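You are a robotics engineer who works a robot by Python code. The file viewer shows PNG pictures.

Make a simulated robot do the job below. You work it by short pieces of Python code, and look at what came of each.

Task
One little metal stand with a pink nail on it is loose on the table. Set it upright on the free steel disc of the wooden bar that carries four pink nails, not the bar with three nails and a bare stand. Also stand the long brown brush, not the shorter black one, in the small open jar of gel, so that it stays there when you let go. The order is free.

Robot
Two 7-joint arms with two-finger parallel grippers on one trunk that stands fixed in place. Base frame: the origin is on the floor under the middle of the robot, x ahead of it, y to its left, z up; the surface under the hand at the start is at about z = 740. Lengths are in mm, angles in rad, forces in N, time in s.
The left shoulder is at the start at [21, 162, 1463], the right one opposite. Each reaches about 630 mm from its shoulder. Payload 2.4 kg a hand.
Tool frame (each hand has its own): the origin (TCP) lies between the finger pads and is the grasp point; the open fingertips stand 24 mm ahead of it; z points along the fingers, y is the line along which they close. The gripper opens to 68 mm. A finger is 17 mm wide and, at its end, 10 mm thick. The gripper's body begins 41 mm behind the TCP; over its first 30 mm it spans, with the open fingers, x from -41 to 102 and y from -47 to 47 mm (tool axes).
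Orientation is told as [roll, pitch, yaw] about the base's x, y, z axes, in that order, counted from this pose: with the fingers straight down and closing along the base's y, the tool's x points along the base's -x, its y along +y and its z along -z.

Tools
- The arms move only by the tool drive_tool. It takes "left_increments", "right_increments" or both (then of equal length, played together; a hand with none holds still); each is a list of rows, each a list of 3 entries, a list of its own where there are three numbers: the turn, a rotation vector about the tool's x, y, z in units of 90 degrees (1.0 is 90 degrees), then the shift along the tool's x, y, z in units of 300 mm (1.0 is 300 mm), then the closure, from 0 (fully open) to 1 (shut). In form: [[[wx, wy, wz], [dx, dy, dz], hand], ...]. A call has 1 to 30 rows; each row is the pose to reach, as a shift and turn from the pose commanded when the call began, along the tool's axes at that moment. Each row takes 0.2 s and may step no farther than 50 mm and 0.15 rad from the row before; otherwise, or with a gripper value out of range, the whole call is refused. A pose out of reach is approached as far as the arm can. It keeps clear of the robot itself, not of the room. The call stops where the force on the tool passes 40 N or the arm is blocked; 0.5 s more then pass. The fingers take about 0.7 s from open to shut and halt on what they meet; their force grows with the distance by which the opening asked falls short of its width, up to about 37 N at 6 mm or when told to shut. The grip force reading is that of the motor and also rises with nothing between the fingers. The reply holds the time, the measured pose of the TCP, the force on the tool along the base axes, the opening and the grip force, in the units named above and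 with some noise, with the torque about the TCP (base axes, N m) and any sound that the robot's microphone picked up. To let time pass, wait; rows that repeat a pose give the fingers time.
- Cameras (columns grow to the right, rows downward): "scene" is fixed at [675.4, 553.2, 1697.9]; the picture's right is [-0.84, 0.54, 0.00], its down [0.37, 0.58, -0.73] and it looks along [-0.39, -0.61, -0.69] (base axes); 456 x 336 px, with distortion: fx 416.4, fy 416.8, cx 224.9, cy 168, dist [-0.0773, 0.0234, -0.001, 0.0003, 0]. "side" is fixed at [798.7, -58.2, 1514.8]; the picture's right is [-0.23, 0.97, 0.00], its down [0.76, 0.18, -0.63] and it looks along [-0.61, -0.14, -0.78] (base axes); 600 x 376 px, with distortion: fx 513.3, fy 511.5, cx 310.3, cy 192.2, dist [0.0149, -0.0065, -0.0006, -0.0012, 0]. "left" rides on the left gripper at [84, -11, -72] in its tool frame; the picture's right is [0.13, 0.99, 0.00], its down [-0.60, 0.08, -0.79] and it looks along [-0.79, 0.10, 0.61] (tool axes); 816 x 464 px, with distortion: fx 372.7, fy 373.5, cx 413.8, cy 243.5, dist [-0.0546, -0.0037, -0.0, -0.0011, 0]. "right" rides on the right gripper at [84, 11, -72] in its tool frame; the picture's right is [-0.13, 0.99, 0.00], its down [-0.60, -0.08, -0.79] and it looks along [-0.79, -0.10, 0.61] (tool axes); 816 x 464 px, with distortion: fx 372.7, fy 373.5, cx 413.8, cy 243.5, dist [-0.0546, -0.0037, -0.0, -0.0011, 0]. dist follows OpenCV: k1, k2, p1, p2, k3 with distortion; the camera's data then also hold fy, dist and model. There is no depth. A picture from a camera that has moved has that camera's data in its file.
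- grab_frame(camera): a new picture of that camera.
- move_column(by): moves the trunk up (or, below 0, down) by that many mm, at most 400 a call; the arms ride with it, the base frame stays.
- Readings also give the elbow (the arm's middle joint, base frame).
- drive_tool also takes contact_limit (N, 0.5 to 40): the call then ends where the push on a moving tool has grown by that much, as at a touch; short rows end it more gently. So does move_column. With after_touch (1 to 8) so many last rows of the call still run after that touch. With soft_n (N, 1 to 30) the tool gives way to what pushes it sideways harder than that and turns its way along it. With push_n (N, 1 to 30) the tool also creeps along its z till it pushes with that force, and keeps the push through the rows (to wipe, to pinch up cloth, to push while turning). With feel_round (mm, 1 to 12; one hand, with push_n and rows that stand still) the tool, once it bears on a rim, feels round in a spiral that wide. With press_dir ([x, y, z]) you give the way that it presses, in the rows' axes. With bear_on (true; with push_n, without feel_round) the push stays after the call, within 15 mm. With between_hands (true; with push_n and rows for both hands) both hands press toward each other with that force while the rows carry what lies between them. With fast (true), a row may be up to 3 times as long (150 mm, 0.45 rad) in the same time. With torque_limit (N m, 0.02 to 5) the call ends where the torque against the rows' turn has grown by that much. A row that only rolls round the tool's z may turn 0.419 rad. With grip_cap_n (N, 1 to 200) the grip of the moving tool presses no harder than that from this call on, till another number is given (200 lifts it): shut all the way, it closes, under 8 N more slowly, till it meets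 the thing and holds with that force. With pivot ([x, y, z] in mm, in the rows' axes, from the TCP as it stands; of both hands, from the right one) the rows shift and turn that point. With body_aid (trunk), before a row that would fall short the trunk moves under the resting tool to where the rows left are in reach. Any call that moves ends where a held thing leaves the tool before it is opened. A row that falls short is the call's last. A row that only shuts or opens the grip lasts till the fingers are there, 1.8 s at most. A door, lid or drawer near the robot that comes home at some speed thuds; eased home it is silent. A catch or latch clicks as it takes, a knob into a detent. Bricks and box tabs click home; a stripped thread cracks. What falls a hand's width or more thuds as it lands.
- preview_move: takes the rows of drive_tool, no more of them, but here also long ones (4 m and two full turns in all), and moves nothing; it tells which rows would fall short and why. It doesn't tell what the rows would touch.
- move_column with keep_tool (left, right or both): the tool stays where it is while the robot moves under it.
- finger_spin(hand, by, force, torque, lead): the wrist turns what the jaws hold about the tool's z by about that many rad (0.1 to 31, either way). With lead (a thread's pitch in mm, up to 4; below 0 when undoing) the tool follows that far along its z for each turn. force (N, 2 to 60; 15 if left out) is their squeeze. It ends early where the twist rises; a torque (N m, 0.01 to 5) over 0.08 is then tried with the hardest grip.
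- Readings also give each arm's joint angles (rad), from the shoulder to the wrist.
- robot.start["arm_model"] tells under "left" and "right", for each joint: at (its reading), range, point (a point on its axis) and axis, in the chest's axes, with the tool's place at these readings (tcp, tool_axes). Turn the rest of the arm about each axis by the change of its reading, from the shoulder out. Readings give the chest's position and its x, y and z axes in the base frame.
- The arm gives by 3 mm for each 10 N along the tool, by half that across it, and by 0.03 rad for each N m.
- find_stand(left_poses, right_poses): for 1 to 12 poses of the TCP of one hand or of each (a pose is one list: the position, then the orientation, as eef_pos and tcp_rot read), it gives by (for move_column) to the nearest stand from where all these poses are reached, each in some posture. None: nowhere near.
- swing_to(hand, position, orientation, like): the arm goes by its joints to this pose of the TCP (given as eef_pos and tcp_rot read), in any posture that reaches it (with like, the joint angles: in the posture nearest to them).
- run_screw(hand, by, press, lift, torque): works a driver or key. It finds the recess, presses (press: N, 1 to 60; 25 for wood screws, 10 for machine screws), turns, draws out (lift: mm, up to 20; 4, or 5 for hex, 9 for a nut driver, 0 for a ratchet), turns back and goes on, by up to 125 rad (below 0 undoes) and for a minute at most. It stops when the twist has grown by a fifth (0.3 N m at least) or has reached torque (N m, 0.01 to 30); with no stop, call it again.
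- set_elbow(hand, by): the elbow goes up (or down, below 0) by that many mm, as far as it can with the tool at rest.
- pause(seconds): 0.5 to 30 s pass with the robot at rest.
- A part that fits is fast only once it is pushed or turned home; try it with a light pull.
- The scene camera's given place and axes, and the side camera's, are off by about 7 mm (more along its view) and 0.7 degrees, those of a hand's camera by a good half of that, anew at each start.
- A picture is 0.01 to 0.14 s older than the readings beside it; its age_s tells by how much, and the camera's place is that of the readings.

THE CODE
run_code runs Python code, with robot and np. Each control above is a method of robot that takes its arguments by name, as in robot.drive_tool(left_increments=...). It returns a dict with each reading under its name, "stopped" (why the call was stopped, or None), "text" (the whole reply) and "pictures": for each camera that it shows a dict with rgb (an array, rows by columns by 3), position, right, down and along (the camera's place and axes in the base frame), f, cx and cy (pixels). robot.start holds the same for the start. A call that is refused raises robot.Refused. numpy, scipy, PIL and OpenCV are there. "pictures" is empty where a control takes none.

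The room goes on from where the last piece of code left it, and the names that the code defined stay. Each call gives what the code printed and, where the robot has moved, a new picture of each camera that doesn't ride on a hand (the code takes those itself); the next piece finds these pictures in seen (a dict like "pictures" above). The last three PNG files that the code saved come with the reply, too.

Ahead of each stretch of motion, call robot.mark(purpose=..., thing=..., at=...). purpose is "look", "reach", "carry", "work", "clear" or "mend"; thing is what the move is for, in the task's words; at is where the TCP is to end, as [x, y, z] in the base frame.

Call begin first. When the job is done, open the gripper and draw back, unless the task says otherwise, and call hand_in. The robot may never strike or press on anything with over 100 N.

Request:
begin()

```text
The code runs in /workdir/runs/start0.
time: 0.0
left_eef_pos: [225.5, -1.3, 1090.0]
left_tcp_rot: [0.001, 0.002, -0.001]
left_force: [0.2, -0.9, 0.8]
left_ft_torque: [0.01, -0.01, 0.0]
left_opening: 68.1
left_grip_force: 0.2
left_joint angles: [0.082, 0.003, -0.719, 1.772, 0.056, -1.827, 0.731]
left_elbow: [57.8, 146.0, 1227.2]
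right_eef_pos: [221.1, -240.9, 1045.1]
right_tcp_rot: [-0.001, 0.0, 0.001]
right_force: [-0.7, 0.4, 0.1]
right_ft_torque: [0.0, -0.03, -0.03]
right_opening: 68.1
right_grip_force: 0.2
right_joint angles: [-0.176, 0.627, -0.25, 1.792, 0.545, -1.436, 0.333]
right_elbow: [11.6, -298.6, 1265.8]
trunk travel left (down, up): [-675.0, 174.0]
chest position: [4.7, -2.7, 1461.2]
chest axes: [[1.0, 0.0002, -0.0062], [-0.0002, 1.0, 0.0015], [0.0062, -0.0015, 1.0]]
at 0 s; pictures: scene, side
```

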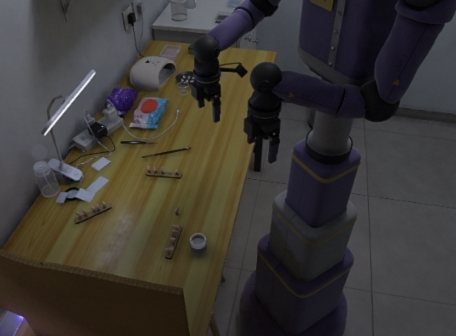

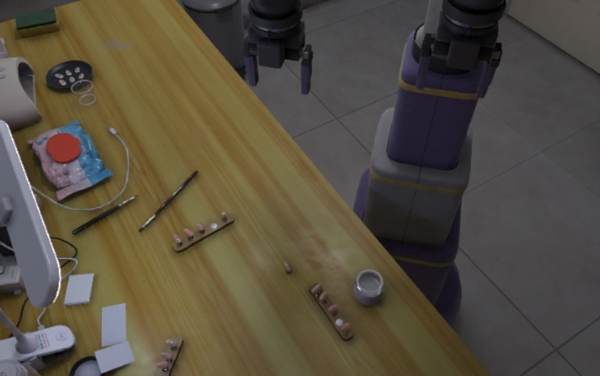

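```python
from PIL import Image
import cv2, json
print(robot.start.keys())
print(robot.start["arm_model"])
P={}
for c in ["scene","side","left","right"]:
    r=robot.grab_frame(camera=c)
    P[c]=r["pictures"][c]
    print(c,{k:v for k,v in P[c].items() if k!="rgb"})
def save(p,name,box=None,s=1,gain=1.0):
    a=p["rgb"] if isinstance(p,dict) else p
    if box: a=a[box[1]:box[3],box[0]:box[2]]
    a=np.clip(a.astype(float)*gain,0,255).astype(np.uint8)
    a=cv2.resize(a,None,fx=s,fy=s,interpolation=cv2.INTER_CUBIC)
    Image.fromarray(a).save(name)
save(P["side"],"side.png",(100,150,420,376),4,1.4)
save(P["left"],"left.png",None,1.5,1.3)
save(P["right"],"right.png",None,1.5,1.3)
```

```text
dict_keys(['stopped', 'text', 'time', 'left_eef_pos', 'left_tcp_rot', 'left_force', 'left_ft_torque', 'left_opening', 'left_grip_force', 'left_joint angles', 'left_elbow', 'right_eef_pos', 'right_tcp_rot', 'right_force', 'right_ft_torque', 'right_opening', 'right_grip_force', 'right_joint angles', 'right_elbow', 'trunk travel left (down, up)', 'chest position', 'chest axes', 'pictures', 'arm_model'])
{'left': {'at': [0.08203, 0.00367, -0.71838, 1.77116, 0.05568, -1.82649, 0.73112], 'range': [[-1.15192, 2.96706], [-0.40143, 2.56563], [-2.56563, 2.56563], [0.03491, 2.51327], [-2.86234, 2.86234], [-2.00713, 2.00713], [-3.00197, 3.00197]], 'point': [[16.8, 103.4, 0.1], [16.8, 164.5, 0.0], [22.8, 164.7, -71.5], [56.5, 147.8, -236.7], [113.4, 98.8, -243.6], [221.3, 1.9, -204.7], [221.7, 1.8, -259.7]], 'axis': [[0.0, -1.0, 0.0015], [0.9965, 0.0001, 0.0841], [-0.0841, -0.0021, 0.9965], [-0.6556, -0.753, -0.057], [-0.7186, 0.6453, -0.2591], [-0.6675, -0.7446, -0.0032], [-0.0069, 0.0019, 1.0]], 'slides': [False, False, False, False, False, False, False], 'tcp': [222.4, 1.6, -370.7], 'tool_axes':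 [[-1.0, -0.0003, -0.0069], [-0.0003, 1.0, -0.0019], [0.0069, -0.0019, -1.0]]}, 'right': {'at': [-0.17593, 0.62675, -0.25028, 1.79228, 0.54437, -1.43606, 0.33318], 'range': [[-1.15192, 2.96706], [-0.40143, 2.56563], [-2.56563, 2.56563], [0.03491, 2.51327], [-2.86234, 2.86234], [-2.00713, 2.00713], [-3.00197, 3.00197]], 'point': [[16.8, -98.8, 0.5], [16.7, -160.0, 0.6], [6.7, -202.2, -56.6], [7.6, -295.3, -198.2], [75.6, -286.3, -229.4], [216.3, -237.6, -248.7], [216.7, -237.8, -303.7]], 'axis': [[0.0, -1.0, 0.0015], [-0.9849, 0.0003, 0.1729], [-0.14, -0.5878, -0.7968], [0.3421, -0.7839, 0.5181], [0.9372, 0.3243, -0.1282], [0.3277, -0.9448, 0.0053], [0.0076, -0.003, -1.0]], 'slides': [False, False, False, False, False, False, False], 'tcp': [217.6, -238.1, -414.7], 'tool_axes': [[-1.0, -0.0007, -0.0076], [-0.0007, 1.0, -0.003], [0.0076, -0.003, -1.0]]}}
scene {'position': array([ 675.4,  553.2, 1697.9]), 'right': array([-0.8425,  0.5387,  0.    ]), 'down': array([ 0.3691,  0.5773, -0.7283]), 'along': array([-0.3923, -0.6136, -0.6852]), 'f': 416.4, 'cx': 224.9, 'cy': 168.0, 'fy': 416.8, 'dist': array([-0.0773,  0.0234, -0.001 ,  0.0003,  0.    ]), 'model': 'radial', 'age_s': 0.103}
side {'position': array([ 798.7,  -58.2, 1514.8]), 'right': array([-0.2313,  0.9729,  0.    ]), 'down': array([ 0.759 ,  0.1804, -0.6256]), 'along': array([-0.6087, -0.1447, -0.7801]), 'f': 513.3, 'cx': 310.3, 'cy': 192.2, 'fy': 511.5, 'dist': array([ 0.0149, -0.0065, -0.0006, -0.0012,  0.    ]), 'model': 'radial', 'age_s': 0.083}
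left {'position': array([ 141.9,  -12.8, 1159.5]), 'right': array([-0.1293,  0.9917,  0.0017]), 'down': array([0.606 , 0.0776, 0.7918]), 'along': array([ 0.785 ,  0.1034, -0.6109]), 'f': 372.7, 'cx': 413.8, 'cy': 243.5, 'fy': 373.5, 'dist': array([-0.0546, -0.0037, -0.    , -0.0011,  0.    ]), 'model': 'radial', 'age_s': 0.078}
right {'position': array([ 138.6, -231. , 1116.3]), 'right': array([ 1.284e-01,  9.917e-01, -6.000e-04]), 'down': array([ 0.6049, -0.0778,  0.7925]), 'along': array([ 0.7859, -0.1021, -0.6098]), 'f': 372.7, 'cx': 413.8, 'cy': 243.5, 'fy': 373.5, 'dist': array([-0.0546, -0.0037, -0.    , -0.0011,  0.    ]), 'model': 'radial', 'age_s': 0.077}
at 0 s; pictures: side.png, left.png, right.png
```

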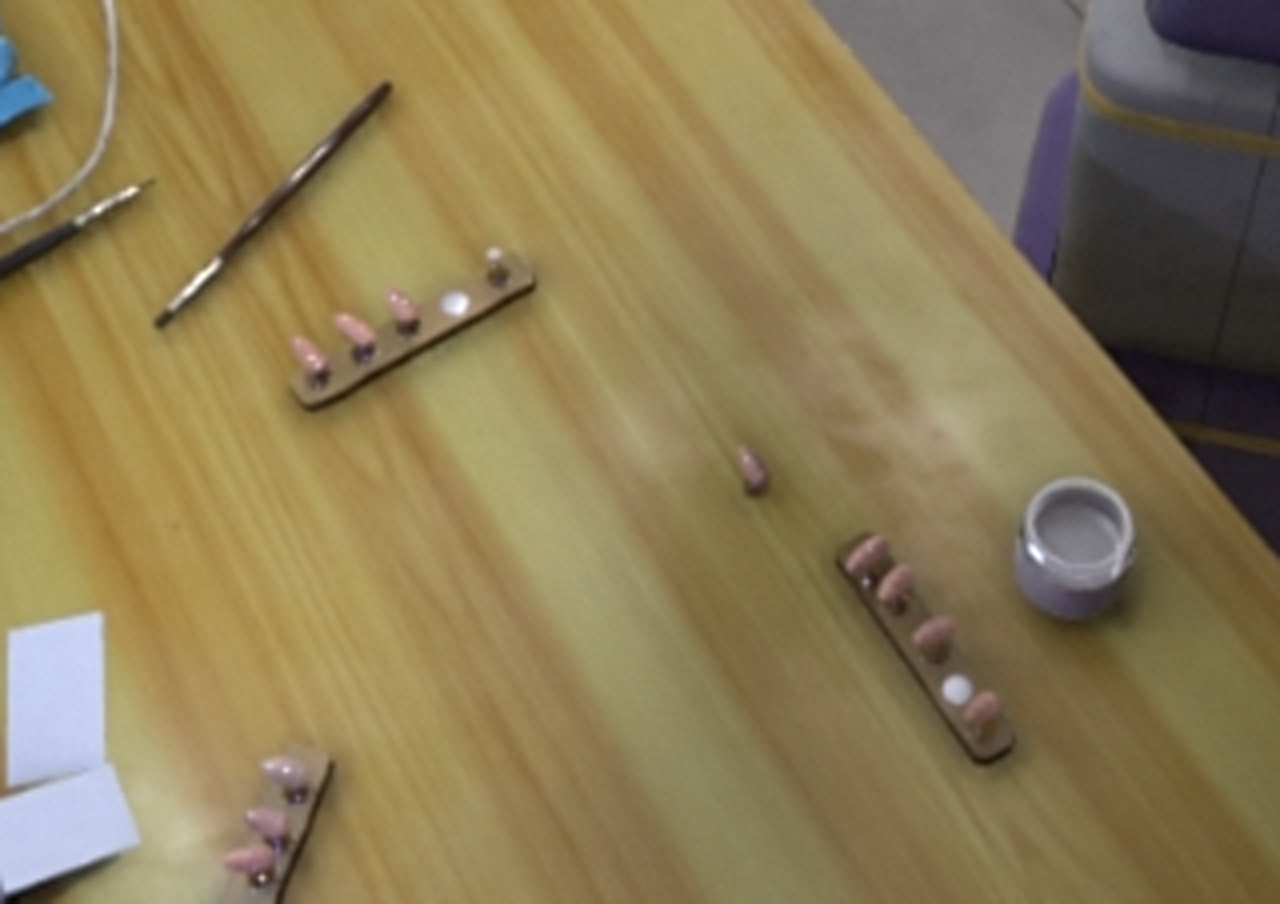

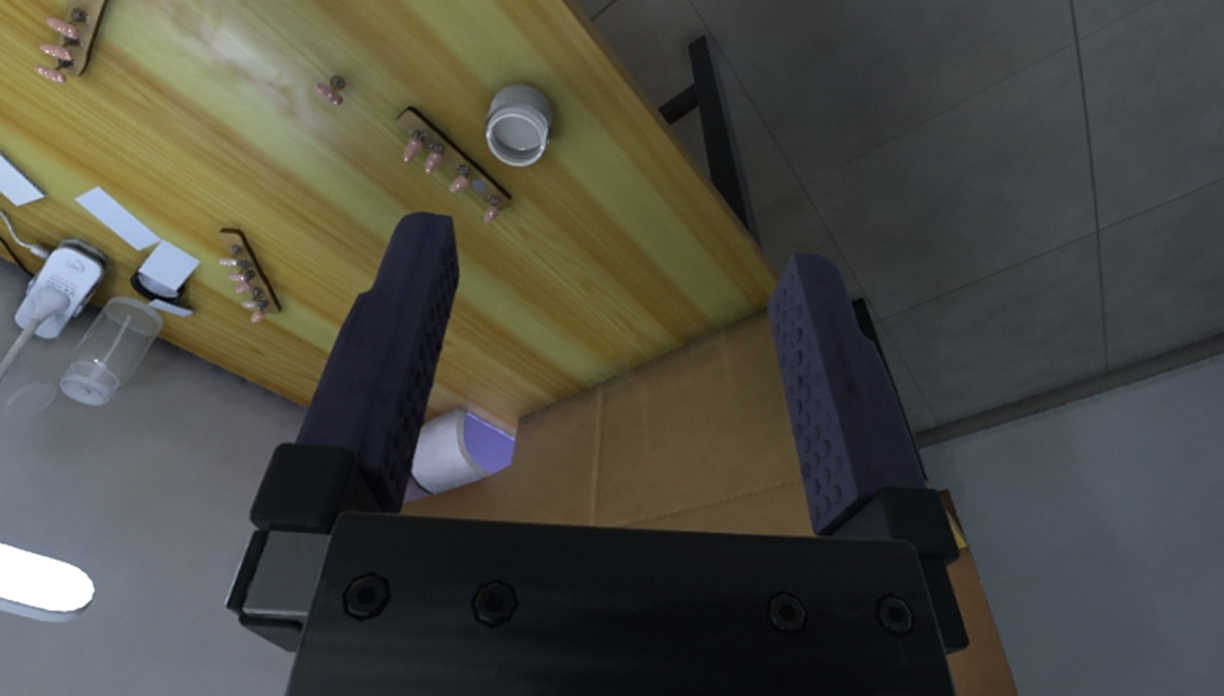

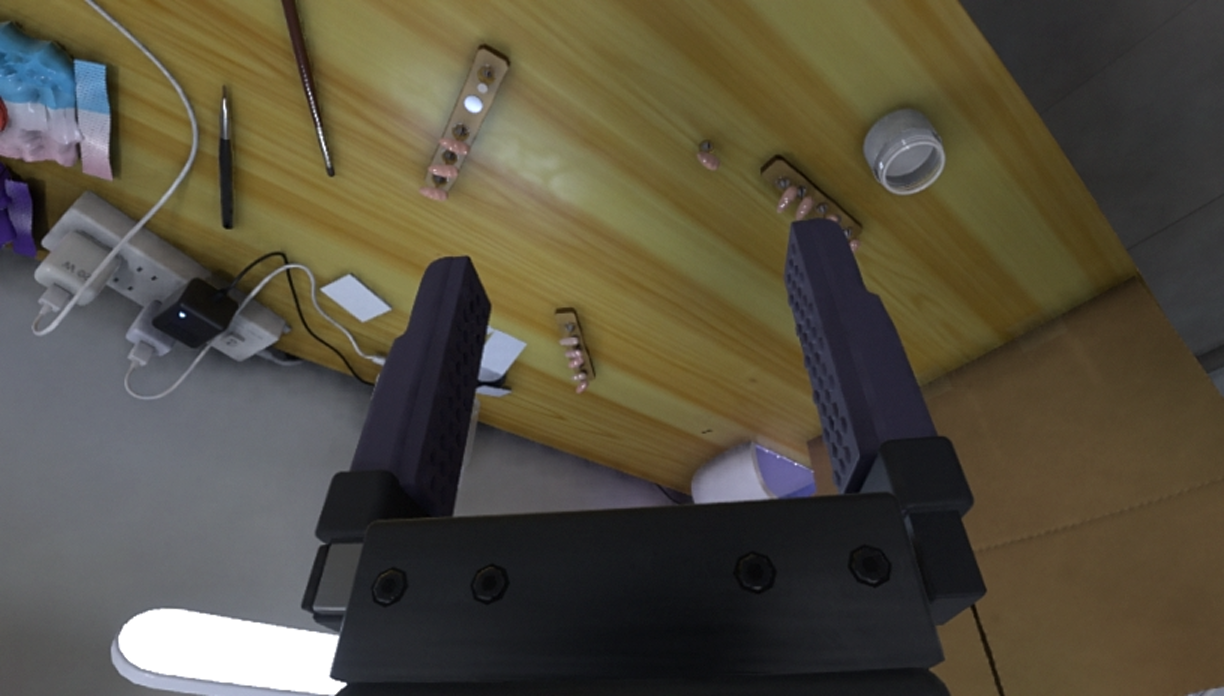

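```python
def K(p): return np.array([[p['f'],0,p['cx']],[0,p['fy'],p['cy']],[0,0,1.]])
def Rc(p):
    R=np.array([p['right'],p['down'],p['along']]).T
    u,s,vt=np.linalg.svd(R); return u@vt
def ray(p,u,v):
    x=cv2.undistortPoints(np.array([[[u,v]]],float),K(p),np.array(p['dist'],float))[0,0]
    d=Rc(p)@np.array([x[0],x[1],1.]); return np.array(p['position'],float),d/np.linalg.norm(d)
def onz(p,u,v,z):
    o,d=ray(p,u,v); return o+d*(z-o[2])/d[2]
def proj(p,X):
    X=np.atleast_2d(np.array(X,float)); Xc=(X-p['position'])@Rc(p)
    uv,_=cv2.projectPoints(Xc,np.zeros(3),np.zeros(3),K(p),np.array(p['dist'],float)); return uv[:,0,:].squeeze()
def tri(obs):
    A=np.zeros((3,3));b=np.zeros(3);rs=[]
    for p,u,v in obs:
        o,d=ray(p,u,v);M=np.eye(3)-np.outer(d,d);A+=M;b+=M@o;rs.append((o,M))
    X=np.linalg.solve(A,b); return X,[round(float(np.linalg.norm(M@(X-o))),1) for o,M in rs]
def zoom(p,name,box,s,gain=1.3,pts=None,step=10):
    a=p["rgb"][box[1]:box[3],box[0]:box[2]]
    a=np.clip(a.astype(float)*gain,0,255).astype(np.uint8)
    a=cv2.resize(a,None,fx=s,fy=s,interpolation=cv2.INTER_CUBIC)
    a=np.ascontiguousarray(a)
    for u in range((box[0]+step-1)//step*step,box[2],step):
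        x=int((u-box[0]+.5)*s); cv2.line(a,(x,0),(x,8),(255,255,255),1); cv2.putText(a,str(u),(x-12,20),0,0.4,(255,255,255),1)
    for v in range((box[1]+step-1)//step*step,box[3],step):
        y=int((v-box[1]+.5)*s); cv2.line(a,(0,y),(8,y),(255,255,255),1); cv2.putText(a,str(v),(10,y+4),0,0.4,(255,255,255),1)
    if pts is not None:
        for u,v in np.atleast_2d(pts):
            cv2.circle(a,(int((u-box[0]+.5)*s),int((v-box[1]+.5)*s)),2,(0,255,255),-1)
    Image.fromarray(a).save(name)
def avg(c,n=8):
    fs=[robot.grab_frame(camera=c)["pictures"][c] for i in range(n)]
    p=dict(fs[-1]); p["rgb"]=np.mean([f["rgb"].astype(float) for f in fs],0)
    for k in ['position','right','down','along']: p[k]=np.mean([f[k] for f in fs],0)
    return p
P={c:avg(c,6) for c in P}
print({c:P[c]['position'] for c in P})
zoom(P["left"],"a.png",(190,30,390,160),7)
zoom(P["right"],"b.png",(450,60,650,180),7)
zoom(P["scene"],"c.png",(60,130,230,270),7,1.8)
```

```text
{'scene': array([ 675.4,  553.2, 1697.9]), 'side': array([ 798.7,  -58.2, 1514.8]), 'left': array([ 141.9,  -12.8, 1159.5]), 'right': array([ 138.6, -231. , 1116.3])}
at 0 s; pictures: a.png, b.png, c.png
```

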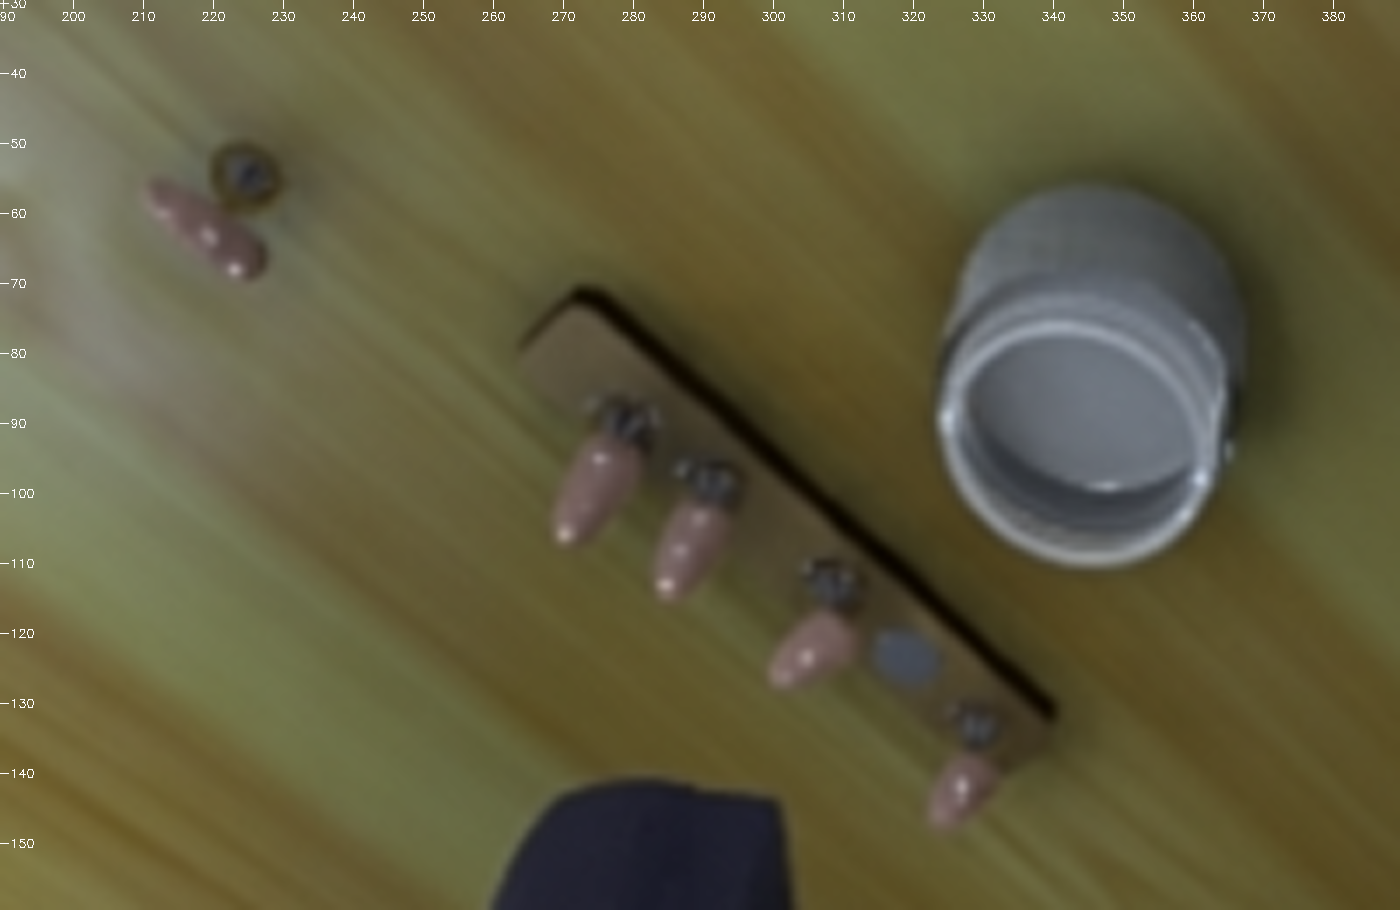

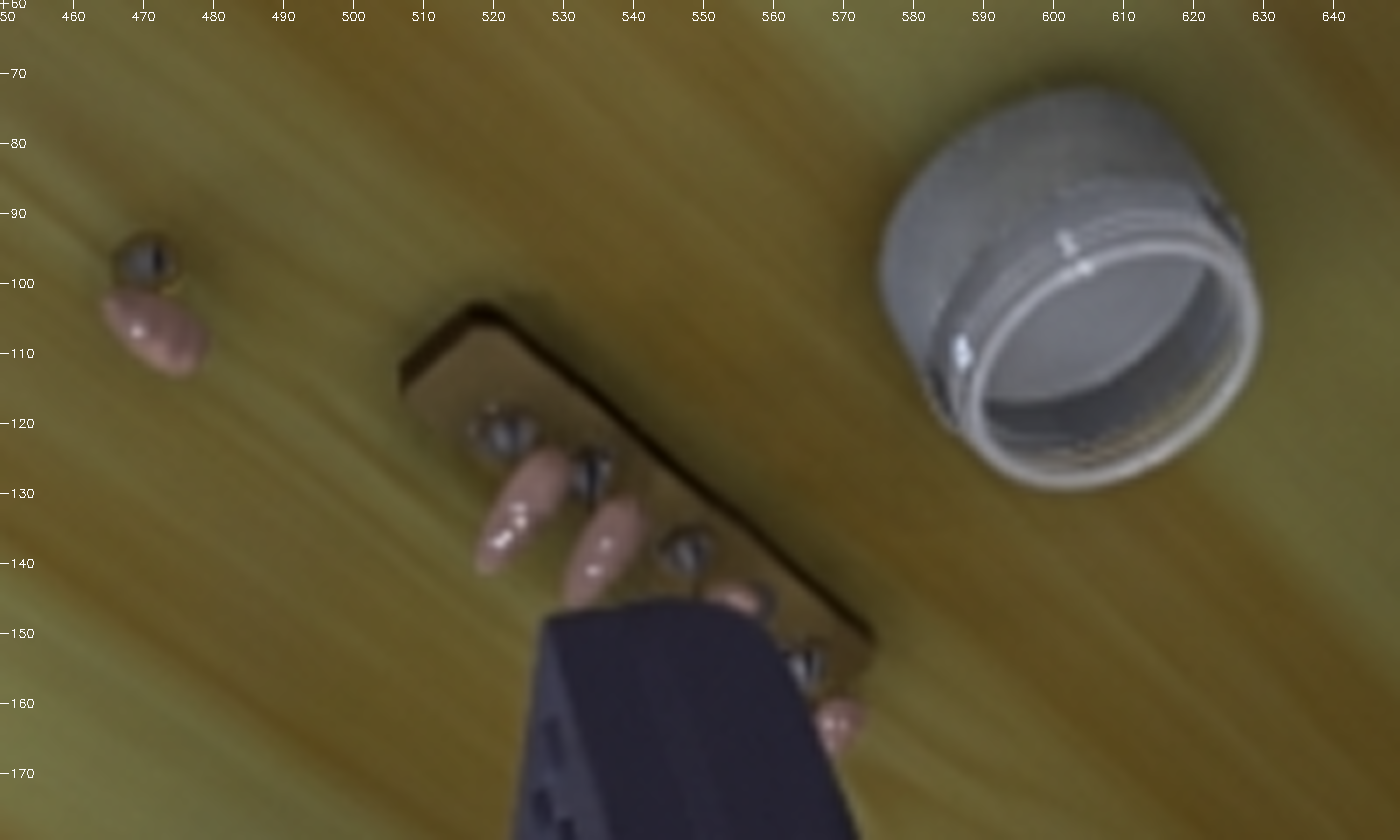

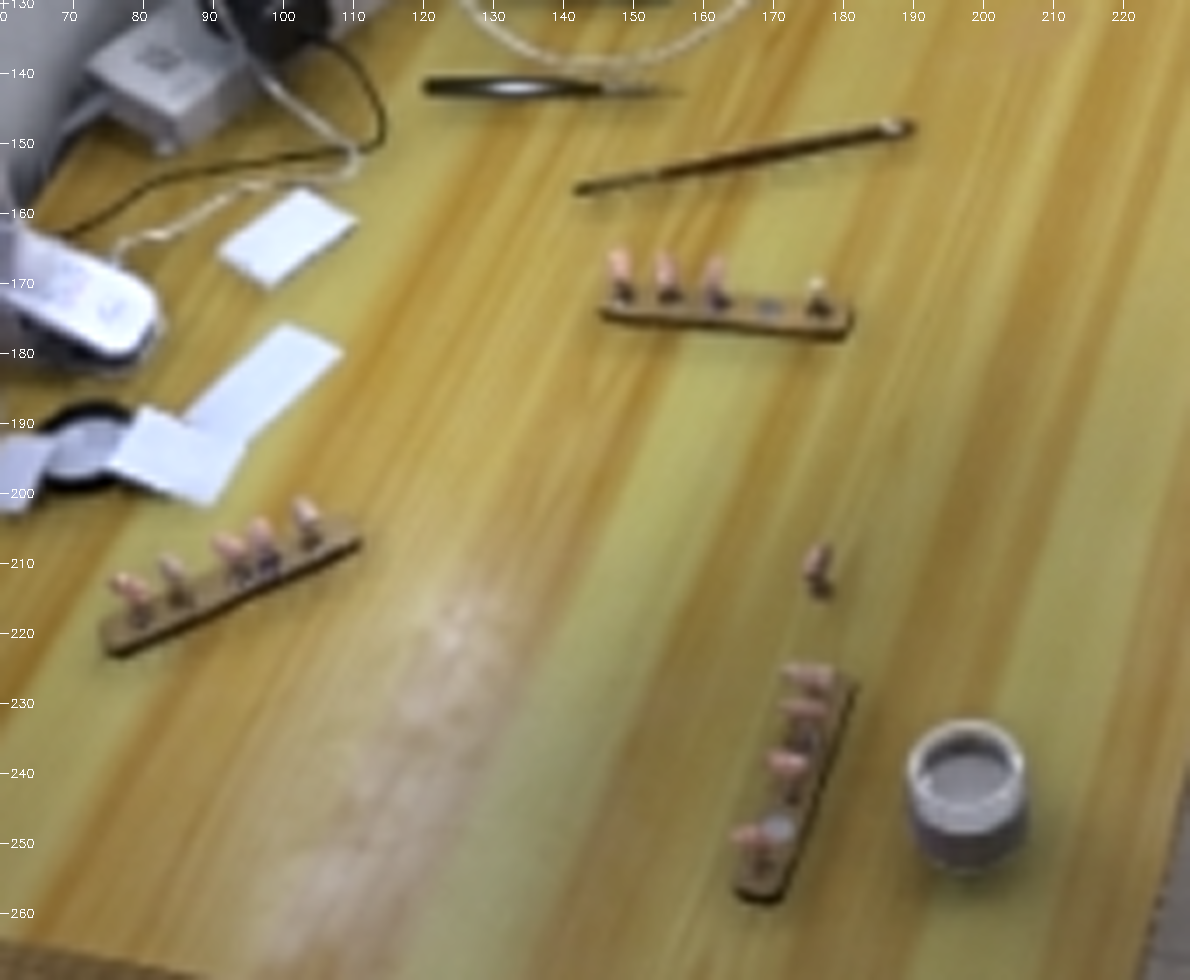

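```python
zoom(P["side"],"a.png",(270,245,400,350),10)
zoom(P["side"],"b.png",(120,160,250,260),10)
zoom(P["right"],"c.png",(140,0,360,160),6)
```

```text
at 0 s; pictures: a.png, b.png, c.png
```

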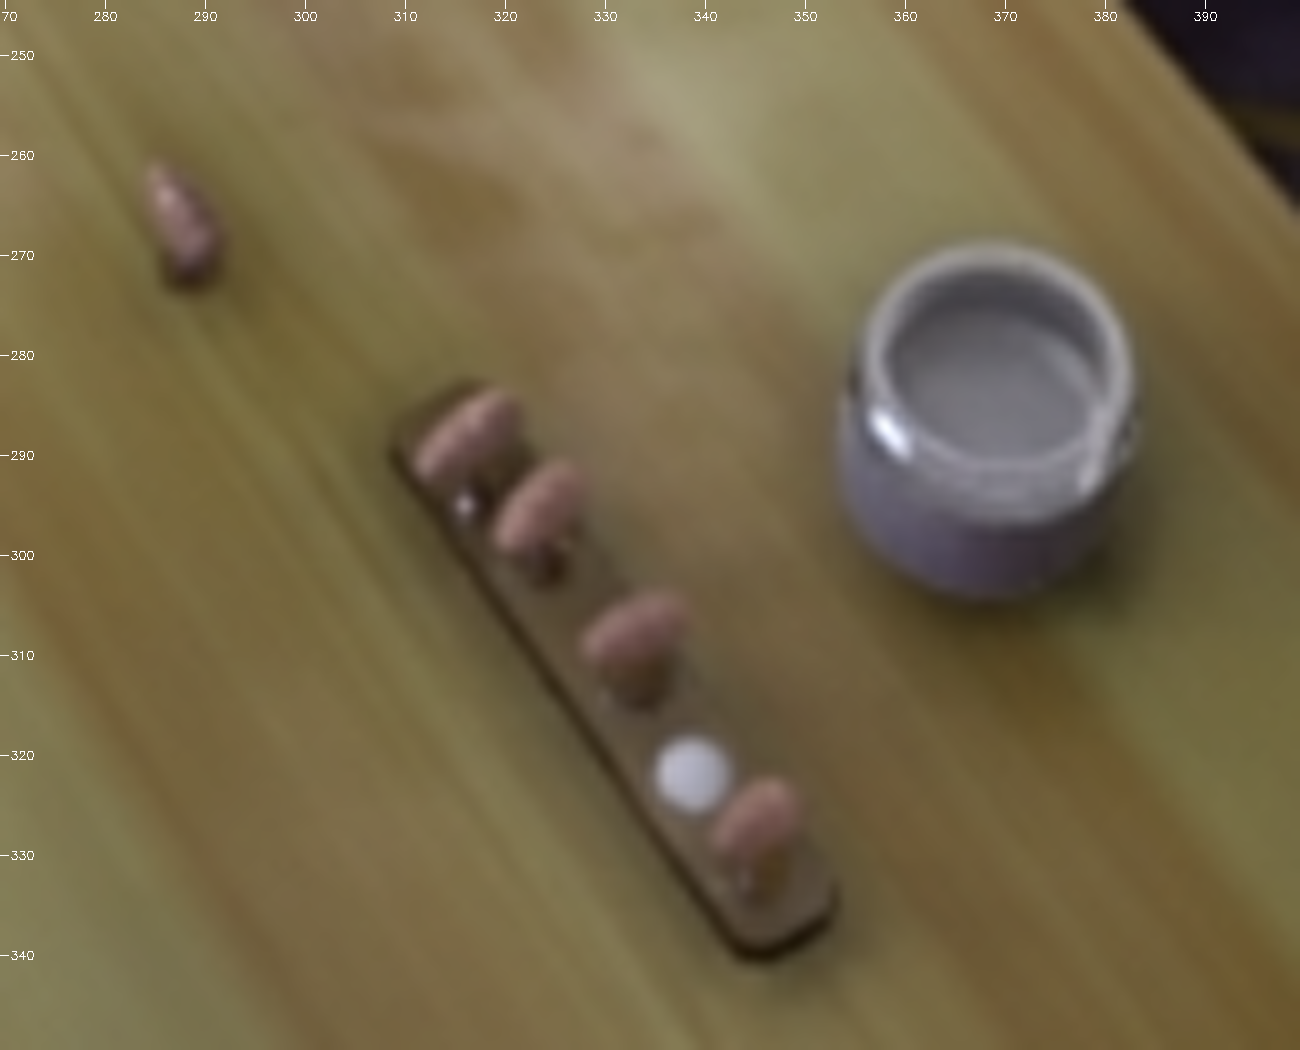

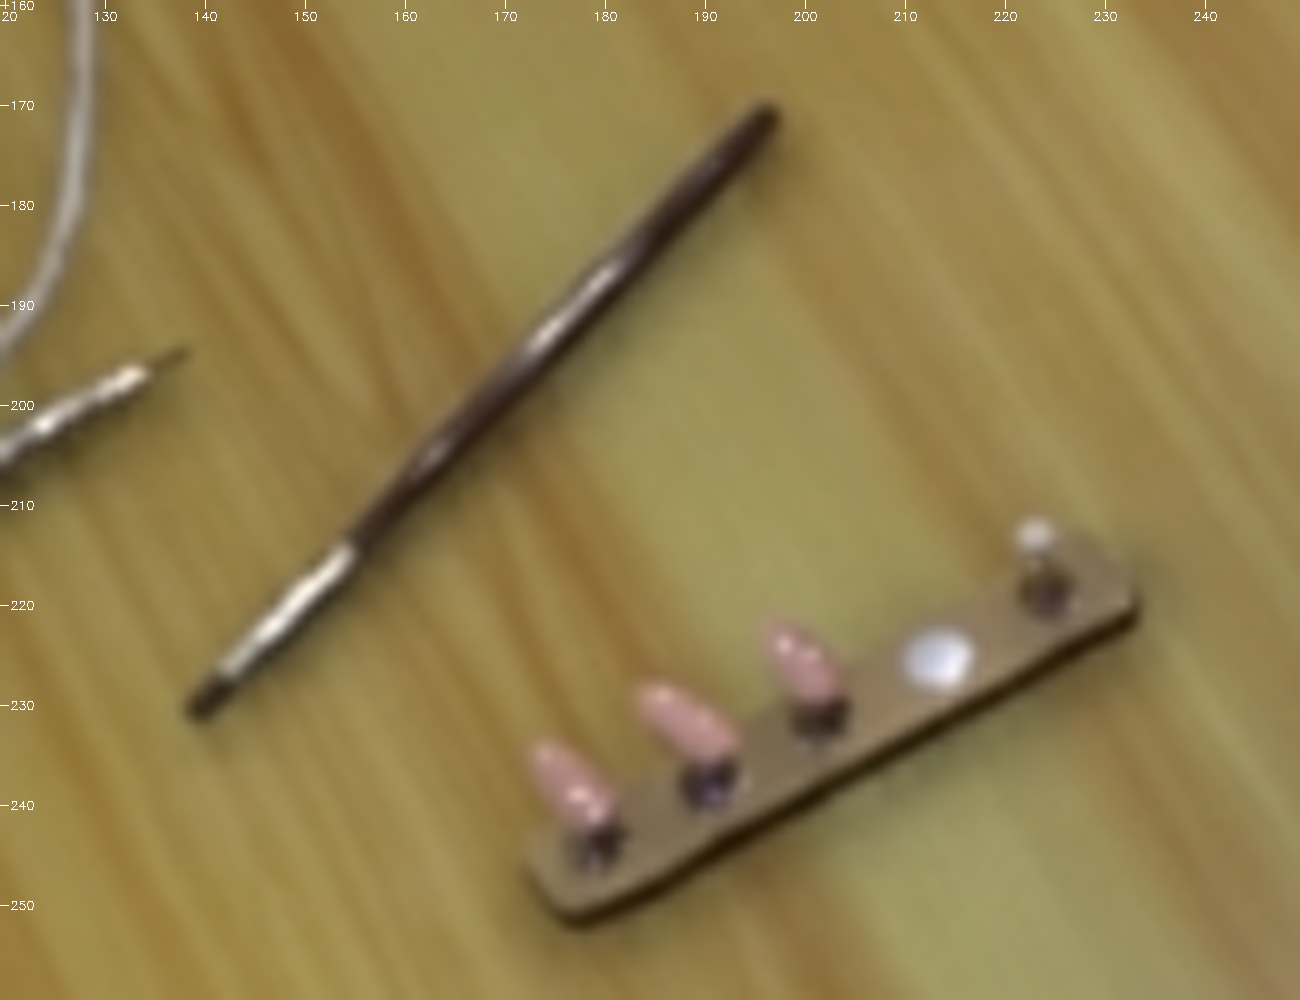

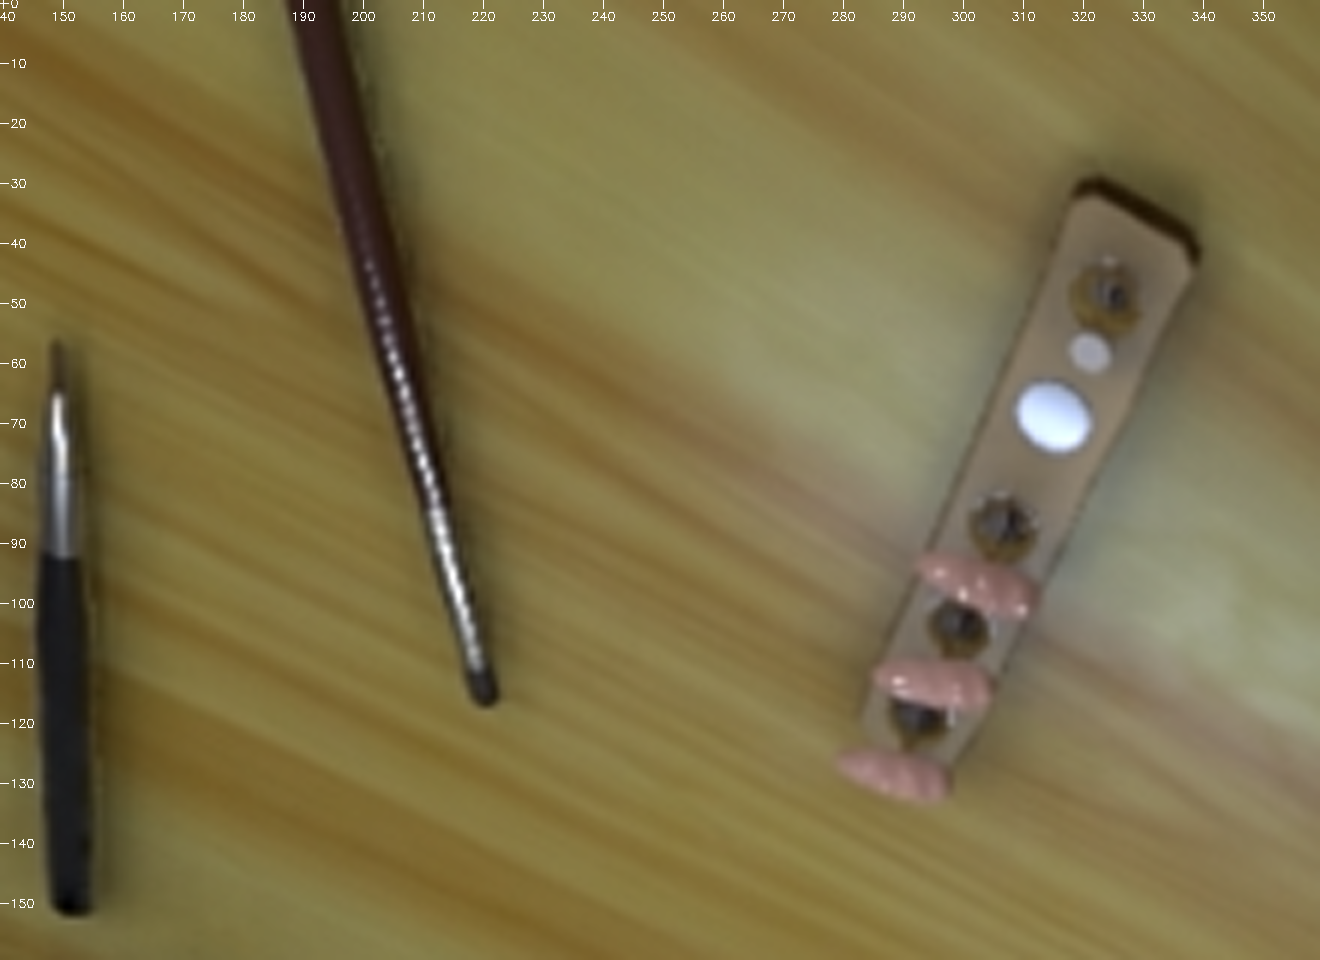

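```python
np.set_printoptions(precision=2,suppress=True)
L,R,S,C=P['left'],P['right'],P['side'],P['scene']
obs={
'disc':[(L,319,123.4),(S,338.8,322),(C,170.7,248.2)],
'disc2':[(R,315,69),(S,213.4,225.4),(C,169.3,173.3)],
'standbase':[(L,224.7,54.7),(R,470.5,97),(S,288.5,270.5),(C,176.7,213.5)],
'nail':[(L,219.3,62.5),(R,471.5,107),(S,287.8,266),(C,176.3,209.8)],
'jarrim':[(L,343.6,92.8),(R,608.5,111.5),(S,369.3,280.3),(C,197.6,238.6)],
'brushtip':[(R,220.5,117),(S,138.6,231.2),(C,141.4,156.8)],
'brushend':[(S,197,170.3),(C,190.3,147.5)],
'n1':[(L,274.7,99.5),(R,524.3,132.3),(S,316.3,288),(C,175,226)],
'n2':[(L,288.4,108),(R,535.7,138.8),(S,323.4,295.2),(C,174.3,231)],
'n3':[(L,305.7,122.2),(S,333,307.7),(C,172,238.7)],
'n5':[(L,327,142.6),(S,345.3,326.3),(C,167,249)],
'baretop':[(R,321,58.3),(S,223,213),(C,176.2,170.3)],
}
for k,o in obs.items():
    print(k,*tri(o))
    oo=[x for x in o if x[0] is L or x[0] is R]
    if len(oo)==2: print('   LR',*tri(oo))
```

```text
disc [439.46 -98.14 746.96] [2.3, 8.2, 8.5]
disc2 [ 310.76 -355.51  755.43] [3.3, 9.4, 10.3]
standbase [ 364.8  -200.3   744.21] [5.0, 2.5, 8.3, 9.4]
   LR [ 362.51 -198.01  745.01] [3.0, 3.0]
nail [ 365.53 -200.66  761.2 ] [5.0, 2.7, 8.7, 9.5]
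   LR [ 363.31 -198.61  762.37] [3.3, 3.3]
jarrim [372.79 -61.96 782.78] [3.9, 1.7, 8.9, 9.0]
   LR [372.44 -60.61 781.63] [2.6, 2.6]
brushtip [ 351.82 -484.02  750.05] [3.7, 8.4, 10.3]
brushend [ 190.8  -434.94  754.01] [10.0, 10.0]
n1 [ 399.43 -143.33  769.13] [4.3, 2.2, 8.5, 8.9]
   LR [ 397.4  -141.7   769.88] [2.8, 2.8]
n2 [ 409.43 -129.19  768.84] [4.6, 2.3, 8.3, 8.7]
   LR [ 408.16 -127.7   768.71] [3.2, 3.2]
n3 [ 426.41 -110.97  765.82] [2.8, 8.2, 8.8]
n5 [453.71 -86.2  767.22] [3.1, 8.0, 8.6]
baretop [ 292.55 -340.43  772.99] [2.8, 8.7, 9.5]
at 0 s; pictures: none, as the robot has not moved
```

```python
from scipy.spatial.transform import Rotation as Rot, Slerp
R0=np.diag([-1.,1,-1])
def Rt(rpy): return Rot.from_euler('xyz',rpy).as_matrix()@R0
def rpy(Rm): return Rot.from_matrix(Rm@R0.T).as_euler('xyz')
print('nail tip',tri([(L,210.3,56),(R,464.3,102),(S,284.8,260.8)]),'nail root',tri([(L,227,68),(R,477.8,111.5),(S,290,270.3)]))
for p,a,b in [(L,(210.3,56),(227,68)),(R,(464.3,102),(477.8,111.5))]:
    A=onz(p,*a,762);B=onz(p,*b,762);print(A,B,np.linalg.norm(A-B),np.degrees(np.arctan2(*(B-A)[[1,0]])))
for p,a,b in [(L,(275,72),(340,131)),(R,(520,104),(574,151))]:
    A=onz(p,*a,742);B=onz(p,*b,742);print('bar',A,B,np.linalg.norm(A-B),np.degrees(np.arctan2(*(B-A)[[1,0]])))
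print('edge',onz(S,200,22,740),onz(S,382,245,740),onz(S,485,372,740))
print('lamp',tri([(C,93,72),(S,5,125)]),tri([(C,45,133),(S,42,303)]))
for poses in [[[364,-200,765,0,0,.85],[439,-98,770,0,0,.82]],[[260,-456,763,0,0,-.29]],[[260,-456,763,0,-.3,-.29],[364,-200,765,0,0,.85],[439,-98,770,0,0,.82]]]:
    print(robot.find_stand(right_poses=poses))
print(robot.find_stand(left_poses=[[364,-200,765,0,0,.85],[439,-98,770,0,0,.82]]))
```

```text
nail tip (array([ 361.37, -207.43,  754.77]), [4.4, 3.5, 1.5]) nail root (array([ 375.86, -193.56,  752.28]), [4.8, 4.2, 1.5])
[ 353.21 -205.46  762.  ] [ 365.37 -190.46  762.  ] 19.306318796519893 50.964675081064286
[ 360.63 -206.37  762.  ] [ 373.76 -192.23  762.  ] 19.295170377129814 47.094416720853964
bar [ 375.77 -144.21  742.  ] [449.36 -70.52 742.  ] 104.14299283194458 45.03773643517116
bar [ 382.96 -142.99  742.  ] [457.63 -68.9  742.  ] 105.19796153314245 44.77615060972557
edge [-298.43 -616.69  740.  ] [282.65 -49.15 740.  ] [472.48 135.07 740.  ]
lamp (array([ 435.38, -527.2 , 1083.81]), [9.3, 9.3]) (array([ 625.81, -373.67, 1049.81]), [7.9, 7.9])
{'stopped': None, 'text': 'by: -500.0', 'by': -500.0, 'pictures': {}}
{'stopped': None, 'text': 'by: -500.0', 'by': -500.0, 'pictures': {}}
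{'stopped': None, 'text': 'by: -500.0', 'by': -500.0, 'pictures': {}}
{'stopped': None, 'text': 'by: None', 'by': None, 'pictures': {}}
at 0 s; pictures: scene, side
```

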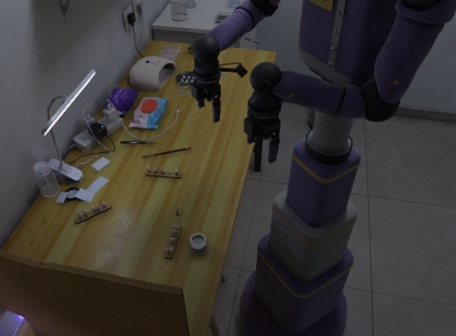

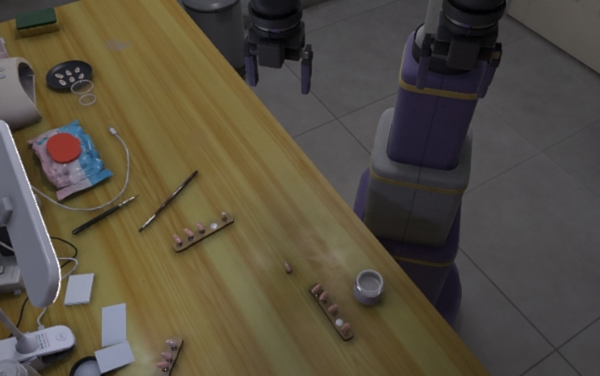

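```python
from scipy.optimize import least_squares
AM=robot.start['arm_model']
ch0=np.array(robot.start['chest position']); chA=np.array(robot.start['chest axes']).T
def fk(q,side='right',ch=ch0,A=chA):
    m=AM[side]; Rm=np.eye(3); t=np.zeros(3); pts=[]
    for i in range(7):
        p=np.array(m['point'][i]); a=np.array(m['axis'][i]); a=a/np.linalg.norm(a)
        pts.append(Rm@p+t)
        Ri=Rot.from_rotvec(a*(q[i]-m['at'][i])).as_matrix()
        t=t+Rm@(p-Ri@p); Rm=Rm@Ri
    tcp=Rm@np.array(m['tcp'])+t; Ro=Rm@np.array(m['tool_axes']).T
    return ch+A@tcp, A@Ro, ch+np.array(pts)@A.T
def ik(pos,Rm,dz,q0=None,side='right',w=0.3):
    m=AM[side]; rg=np.array(m['range']); q0=np.array(m['at'] if q0 is None else q0)
    ch=ch0+[0,0,dz]
    def f(q):
        p,Ro,_=fk(q,side,ch)
        return np.r_[p-pos,200*Rot.from_matrix(Ro@Rm.T).as_rotvec(),w*(q-q0)]
    s=least_squares(f,np.clip(q0,rg[:,0]+.06,rg[:,1]-.06),bounds=(rg[:,0]+.05,rg[:,1]-.05))
    return s.x,np.linalg.norm(s.fun[:6]),fk(s.x,side,ch)[2]
for dz in [-350,-400,-450,-500]:
    print(dz)
    for pose in [[364,-200,770,0,0,.85],[439,-98,775,0,0,.8],[439,-98,820,0,0,.8],[260,-456,763,0,0,-.29]]:
        q,e,pts=ik(np.array(pose[:3]),Rt(pose[3:]),dz); print(pose,q,round(e,1),'elbow',pts[3],pts[4])
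for poses in [[[364,-200,770,0,0,.85]],[[439,-98,775,0,0,.82]],[[364,-200,870,0,0,.85]],[[364,-200,900,0,0,.85]],[[300,-200,900,0,0,.85]]]:
    print(poses,robot.find_stand(right_poses=poses)['by'])
```

```text
-350
[364, -200, 770, 0, 0, 0.85] [ 0.53  0.49 -0.53  1.39  0.65 -1.67 -0.49] 0.0 elbow [ 151.   -263.78  935.57] [ 224.28 -253.07  921.67]
[439, -98, 775, 0, 0, 0.8] [ 0.95  0.01 -0.56  0.59  0.45 -1.46 -0.5 ] 0.0 elbow [ 228.21 -150.19  988.8 ] [ 296.24 -141.47  957.59]
[439, -98, 820, 0, 0, 0.8] [ 0.94  0.08 -0.58  0.85  0.5  -1.67 -0.43] 0.0 elbow [ 227.56 -166.79  987.14] [ 299.78 -152.29  971.29]
[260, -456, 763, 0, 0, -0.29] [ 0.14  0.91  0.05  1.1   0.89 -1.45 -0.11] 0.0 elbow [  67.69 -352.53  970.94] [ 122.61 -397.96  946.48]
-400
[364, -200, 770, 0, 0, 0.85] [ 0.59  0.54 -0.5   1.54  0.72 -1.83 -0.43] 0.0 elbow [ 157.93 -274.06  897.41] [ 231.9  -259.71  896.89]
[439, -98, 775, 0, 0, 0.8] [ 0.94  0.08 -0.58  0.87  0.51 -1.69 -0.42] 0.0 elbow [ 227.97 -167.98  937.87] [ 300.41 -153.04  923.46]
[439, -98, 820, 0, 0, 0.8] [ 1.    0.11 -0.58  1.    0.56 -1.84 -0.38] 0.0 elbow [ 233.86 -175.33  948.88] [ 307.04 -157.58  946.21]
[260, -456, 763, 0, 0, -0.29] [ 0.08  0.99  0.15  1.28  0.95 -1.61 -0.03] 0.0 elbow [  57.17 -365.14  936.32] [ 117.77 -408.11  923.69]
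-450
[364, -200, 770, 0, 0, 0.85] [ 0.7   0.6  -0.53  1.64  0.85 -1.96 -0.34] 0.0 elbow [ 170.55 -286.61  868.79] [ 242.9  -268.46  879.49]
[439, -98, 775, 0, 0, 0.8] [ 1.    0.12 -0.58  1.01  0.56 -1.85 -0.37] 0.0 elbow [ 234.69 -175.84  900.51] [ 307.86 -157.88  899.04]
[439, -98, 820, 0, 0, 0.8] [ 1.1   0.15 -0.63  1.06  0.67 -1.96 -0.31] 0.0 elbow [ 243.92 -183.23  921.8 ] [ 316.2  -163.36  929.49]
[260, -456, 763, 0, 0, -0.29] [ 0.08  1.06  0.24  1.39  1.   -1.76  0.01] 0.0 elbow [  54.99 -374.28  901.81] [ 118.15 -415.37  901.1 ]
-500
[364, -200, 770, 0, 0, 0.85] [ 0.93  0.73 -0.73  1.69  1.12 -1.96 -0.19] 0.0 elbow [ 184.8  -309.84  863.44] [ 254.31 -285.56  879.49]
[439, -98, 775, 0, 0, 0.8] [ 1.12  0.16 -0.66  1.07  0.72 -1.96 -0.29] 0.0 elbow [ 245.36 -185.97  876.15] [ 317.43 -165.63  884.49]
[439, -98, 820, 0, 0, 0.8] [ 1.31  0.24 -0.87  1.06  1.   -1.96 -0.19] 0.0 elbow [ 254.74 -200.84  915.89] [ 325.3  -178.16  929.49]
[260, -456, 763, 0, 0, -0.29] [ 0.14  1.12  0.29  1.45  1.05 -1.91  0.04] 0.0 elbow [  59.32 -381.53  868.76] [ 122.55 -421.05  879.65]
[[364, -200, 770, 0, 0, 0.85]] -400.0
[[439, -98, 775, 0, 0, 0.82]] -600.0
[[364, -200, 870, 0, 0, 0.85]] -300.0
[[364, -200, 900, 0, 0, 0.85]] -300.0
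[[300, -200, 900, 0, 0, 0.85]] -200.0
at 0 s; pictures: scene, side
```

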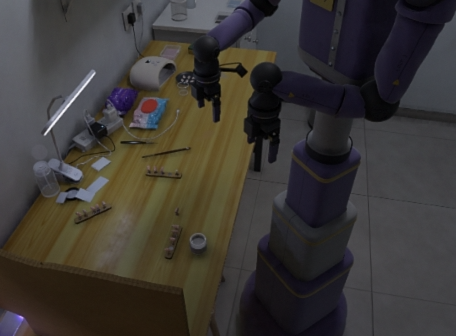

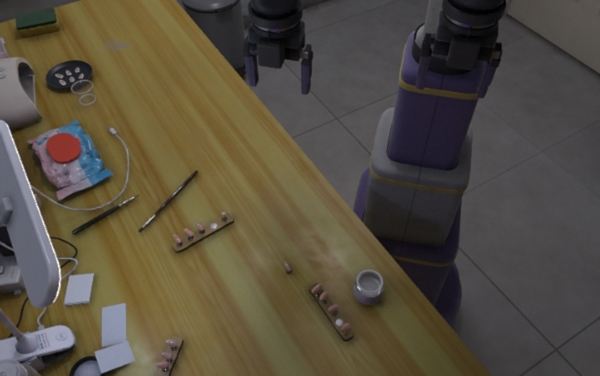

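```python
CMD={s:[np.array(robot.start[s+'_eef_pos'],float),Rt(robot.start[s+'_tcp_rot'])] for s in ['left','right']}
def row(side,pos,Rm,g,base=None):
    p0,Ra=base or CMD[side]
    return [list(Rot.from_matrix(Ra.T@Rm).as_rotvec()/(np.pi/2)),list(Ra.T@(np.array(pos)-p0)/300),float(g)]
for x in [380,400,420,440,460]:
    print(x,robot.preview_move(right_increments=[row('right',[x,-98,1150],Rt([0,0,.8]),0)])['text'])
for x in [380,400,420,440,460,480,500]:
    print(x,[robot.find_stand(right_poses=[[x,-98,z,0,0,.8]])['by'] for z in [1100,1000,900,850,800,775,700]])
```

```text
380 every row is in reach
400 every row is in reach
420 every row is in reach
440 every row is in reach
460 right hand would fall short: row 1 (row 1: the arm is stretched; short by 7.0 mm and 0.017 rad; the last pose is in reach with the trunk moved by -50.0 mm; with body_aid the robot looks for a place from which the rows are in reach)
380 [-200.0, -200.0, -300.0, -400.0, -400.0, -400.0, -500.0]
400 [-200.0, -300.0, -400.0, -400.0, -400.0, -400.0, -500.0]
420 [-200.0, -300.0, -400.0, -500.0, -500.0, -500.0, -500.0]
440 [-200.0, -300.0, -400.0, -500.0, -600.0, -600.0, -600.0]
460 [-200.0, -300.0, -400.0, -500.0, -600.0, -600.0, -600.0]
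480 [None, None, -500.0, -500.0, -600.0, -600.0, -600.0]
500 [None, None, None, -500.0, -600.0, -600.0, -600.0]
at 0 s; pictures: scene, side
```

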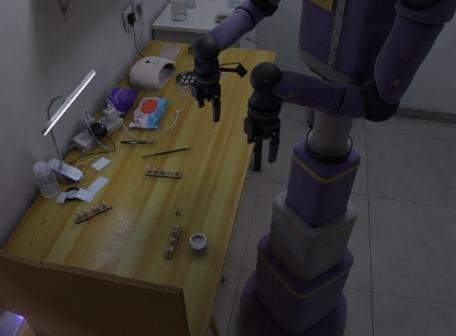

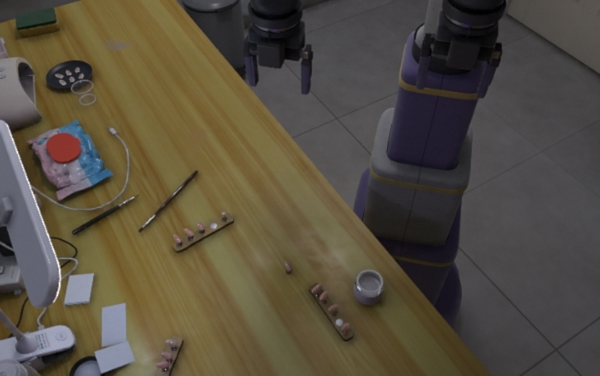

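```python
print(robot.preview_move(left_increments=[row('left',[225.5,-1.3,1090+d],Rt([0,0,0]),0) for d in range(25,251,25)])['text'])
print(robot.preview_move(right_increments=[row('right',[348,-219,1045+d],Rt([0,0,.85]),0) for d in range(0,251,25)])['text'])
print(robot.preview_move(right_increments=[row('right',[439,-98,z+380],Rt([0,0,.8]),0) for z in range(830,750,-10)])['text'])
# jar geometry
def circ(c,r,n=36):
    a=np.linspace(0,2*np.pi,n,endpoint=False); return np.array(c)+np.c_[r*np.cos(a),r*np.sin(a),0*a]
for p,uv,nm,box in [(L,(343.6,92.8),'a.png',(310,45,380,120)),(R,(608.3,111.8),'b.png',(565,62,640,137))]:
    c=onz(p,*uv,781.5); print(c)
    pts=np.vstack([proj(p,circ(c,22.5)),proj(p,circ(c,19.5)),proj(p,circ(c-[0,0,41.5],25)),proj(p,circ(c-[0,0,20],19.5))])
    zoom(p,nm,box,12,1.6,pts)
```

```text
every row is in reach
every row is in reach
every row is in reach
[369.47 -60.09 781.5 ]
[376.07 -60.33 781.5 ]
at 0 s; pictures: scene, side, a.png, b.png
```

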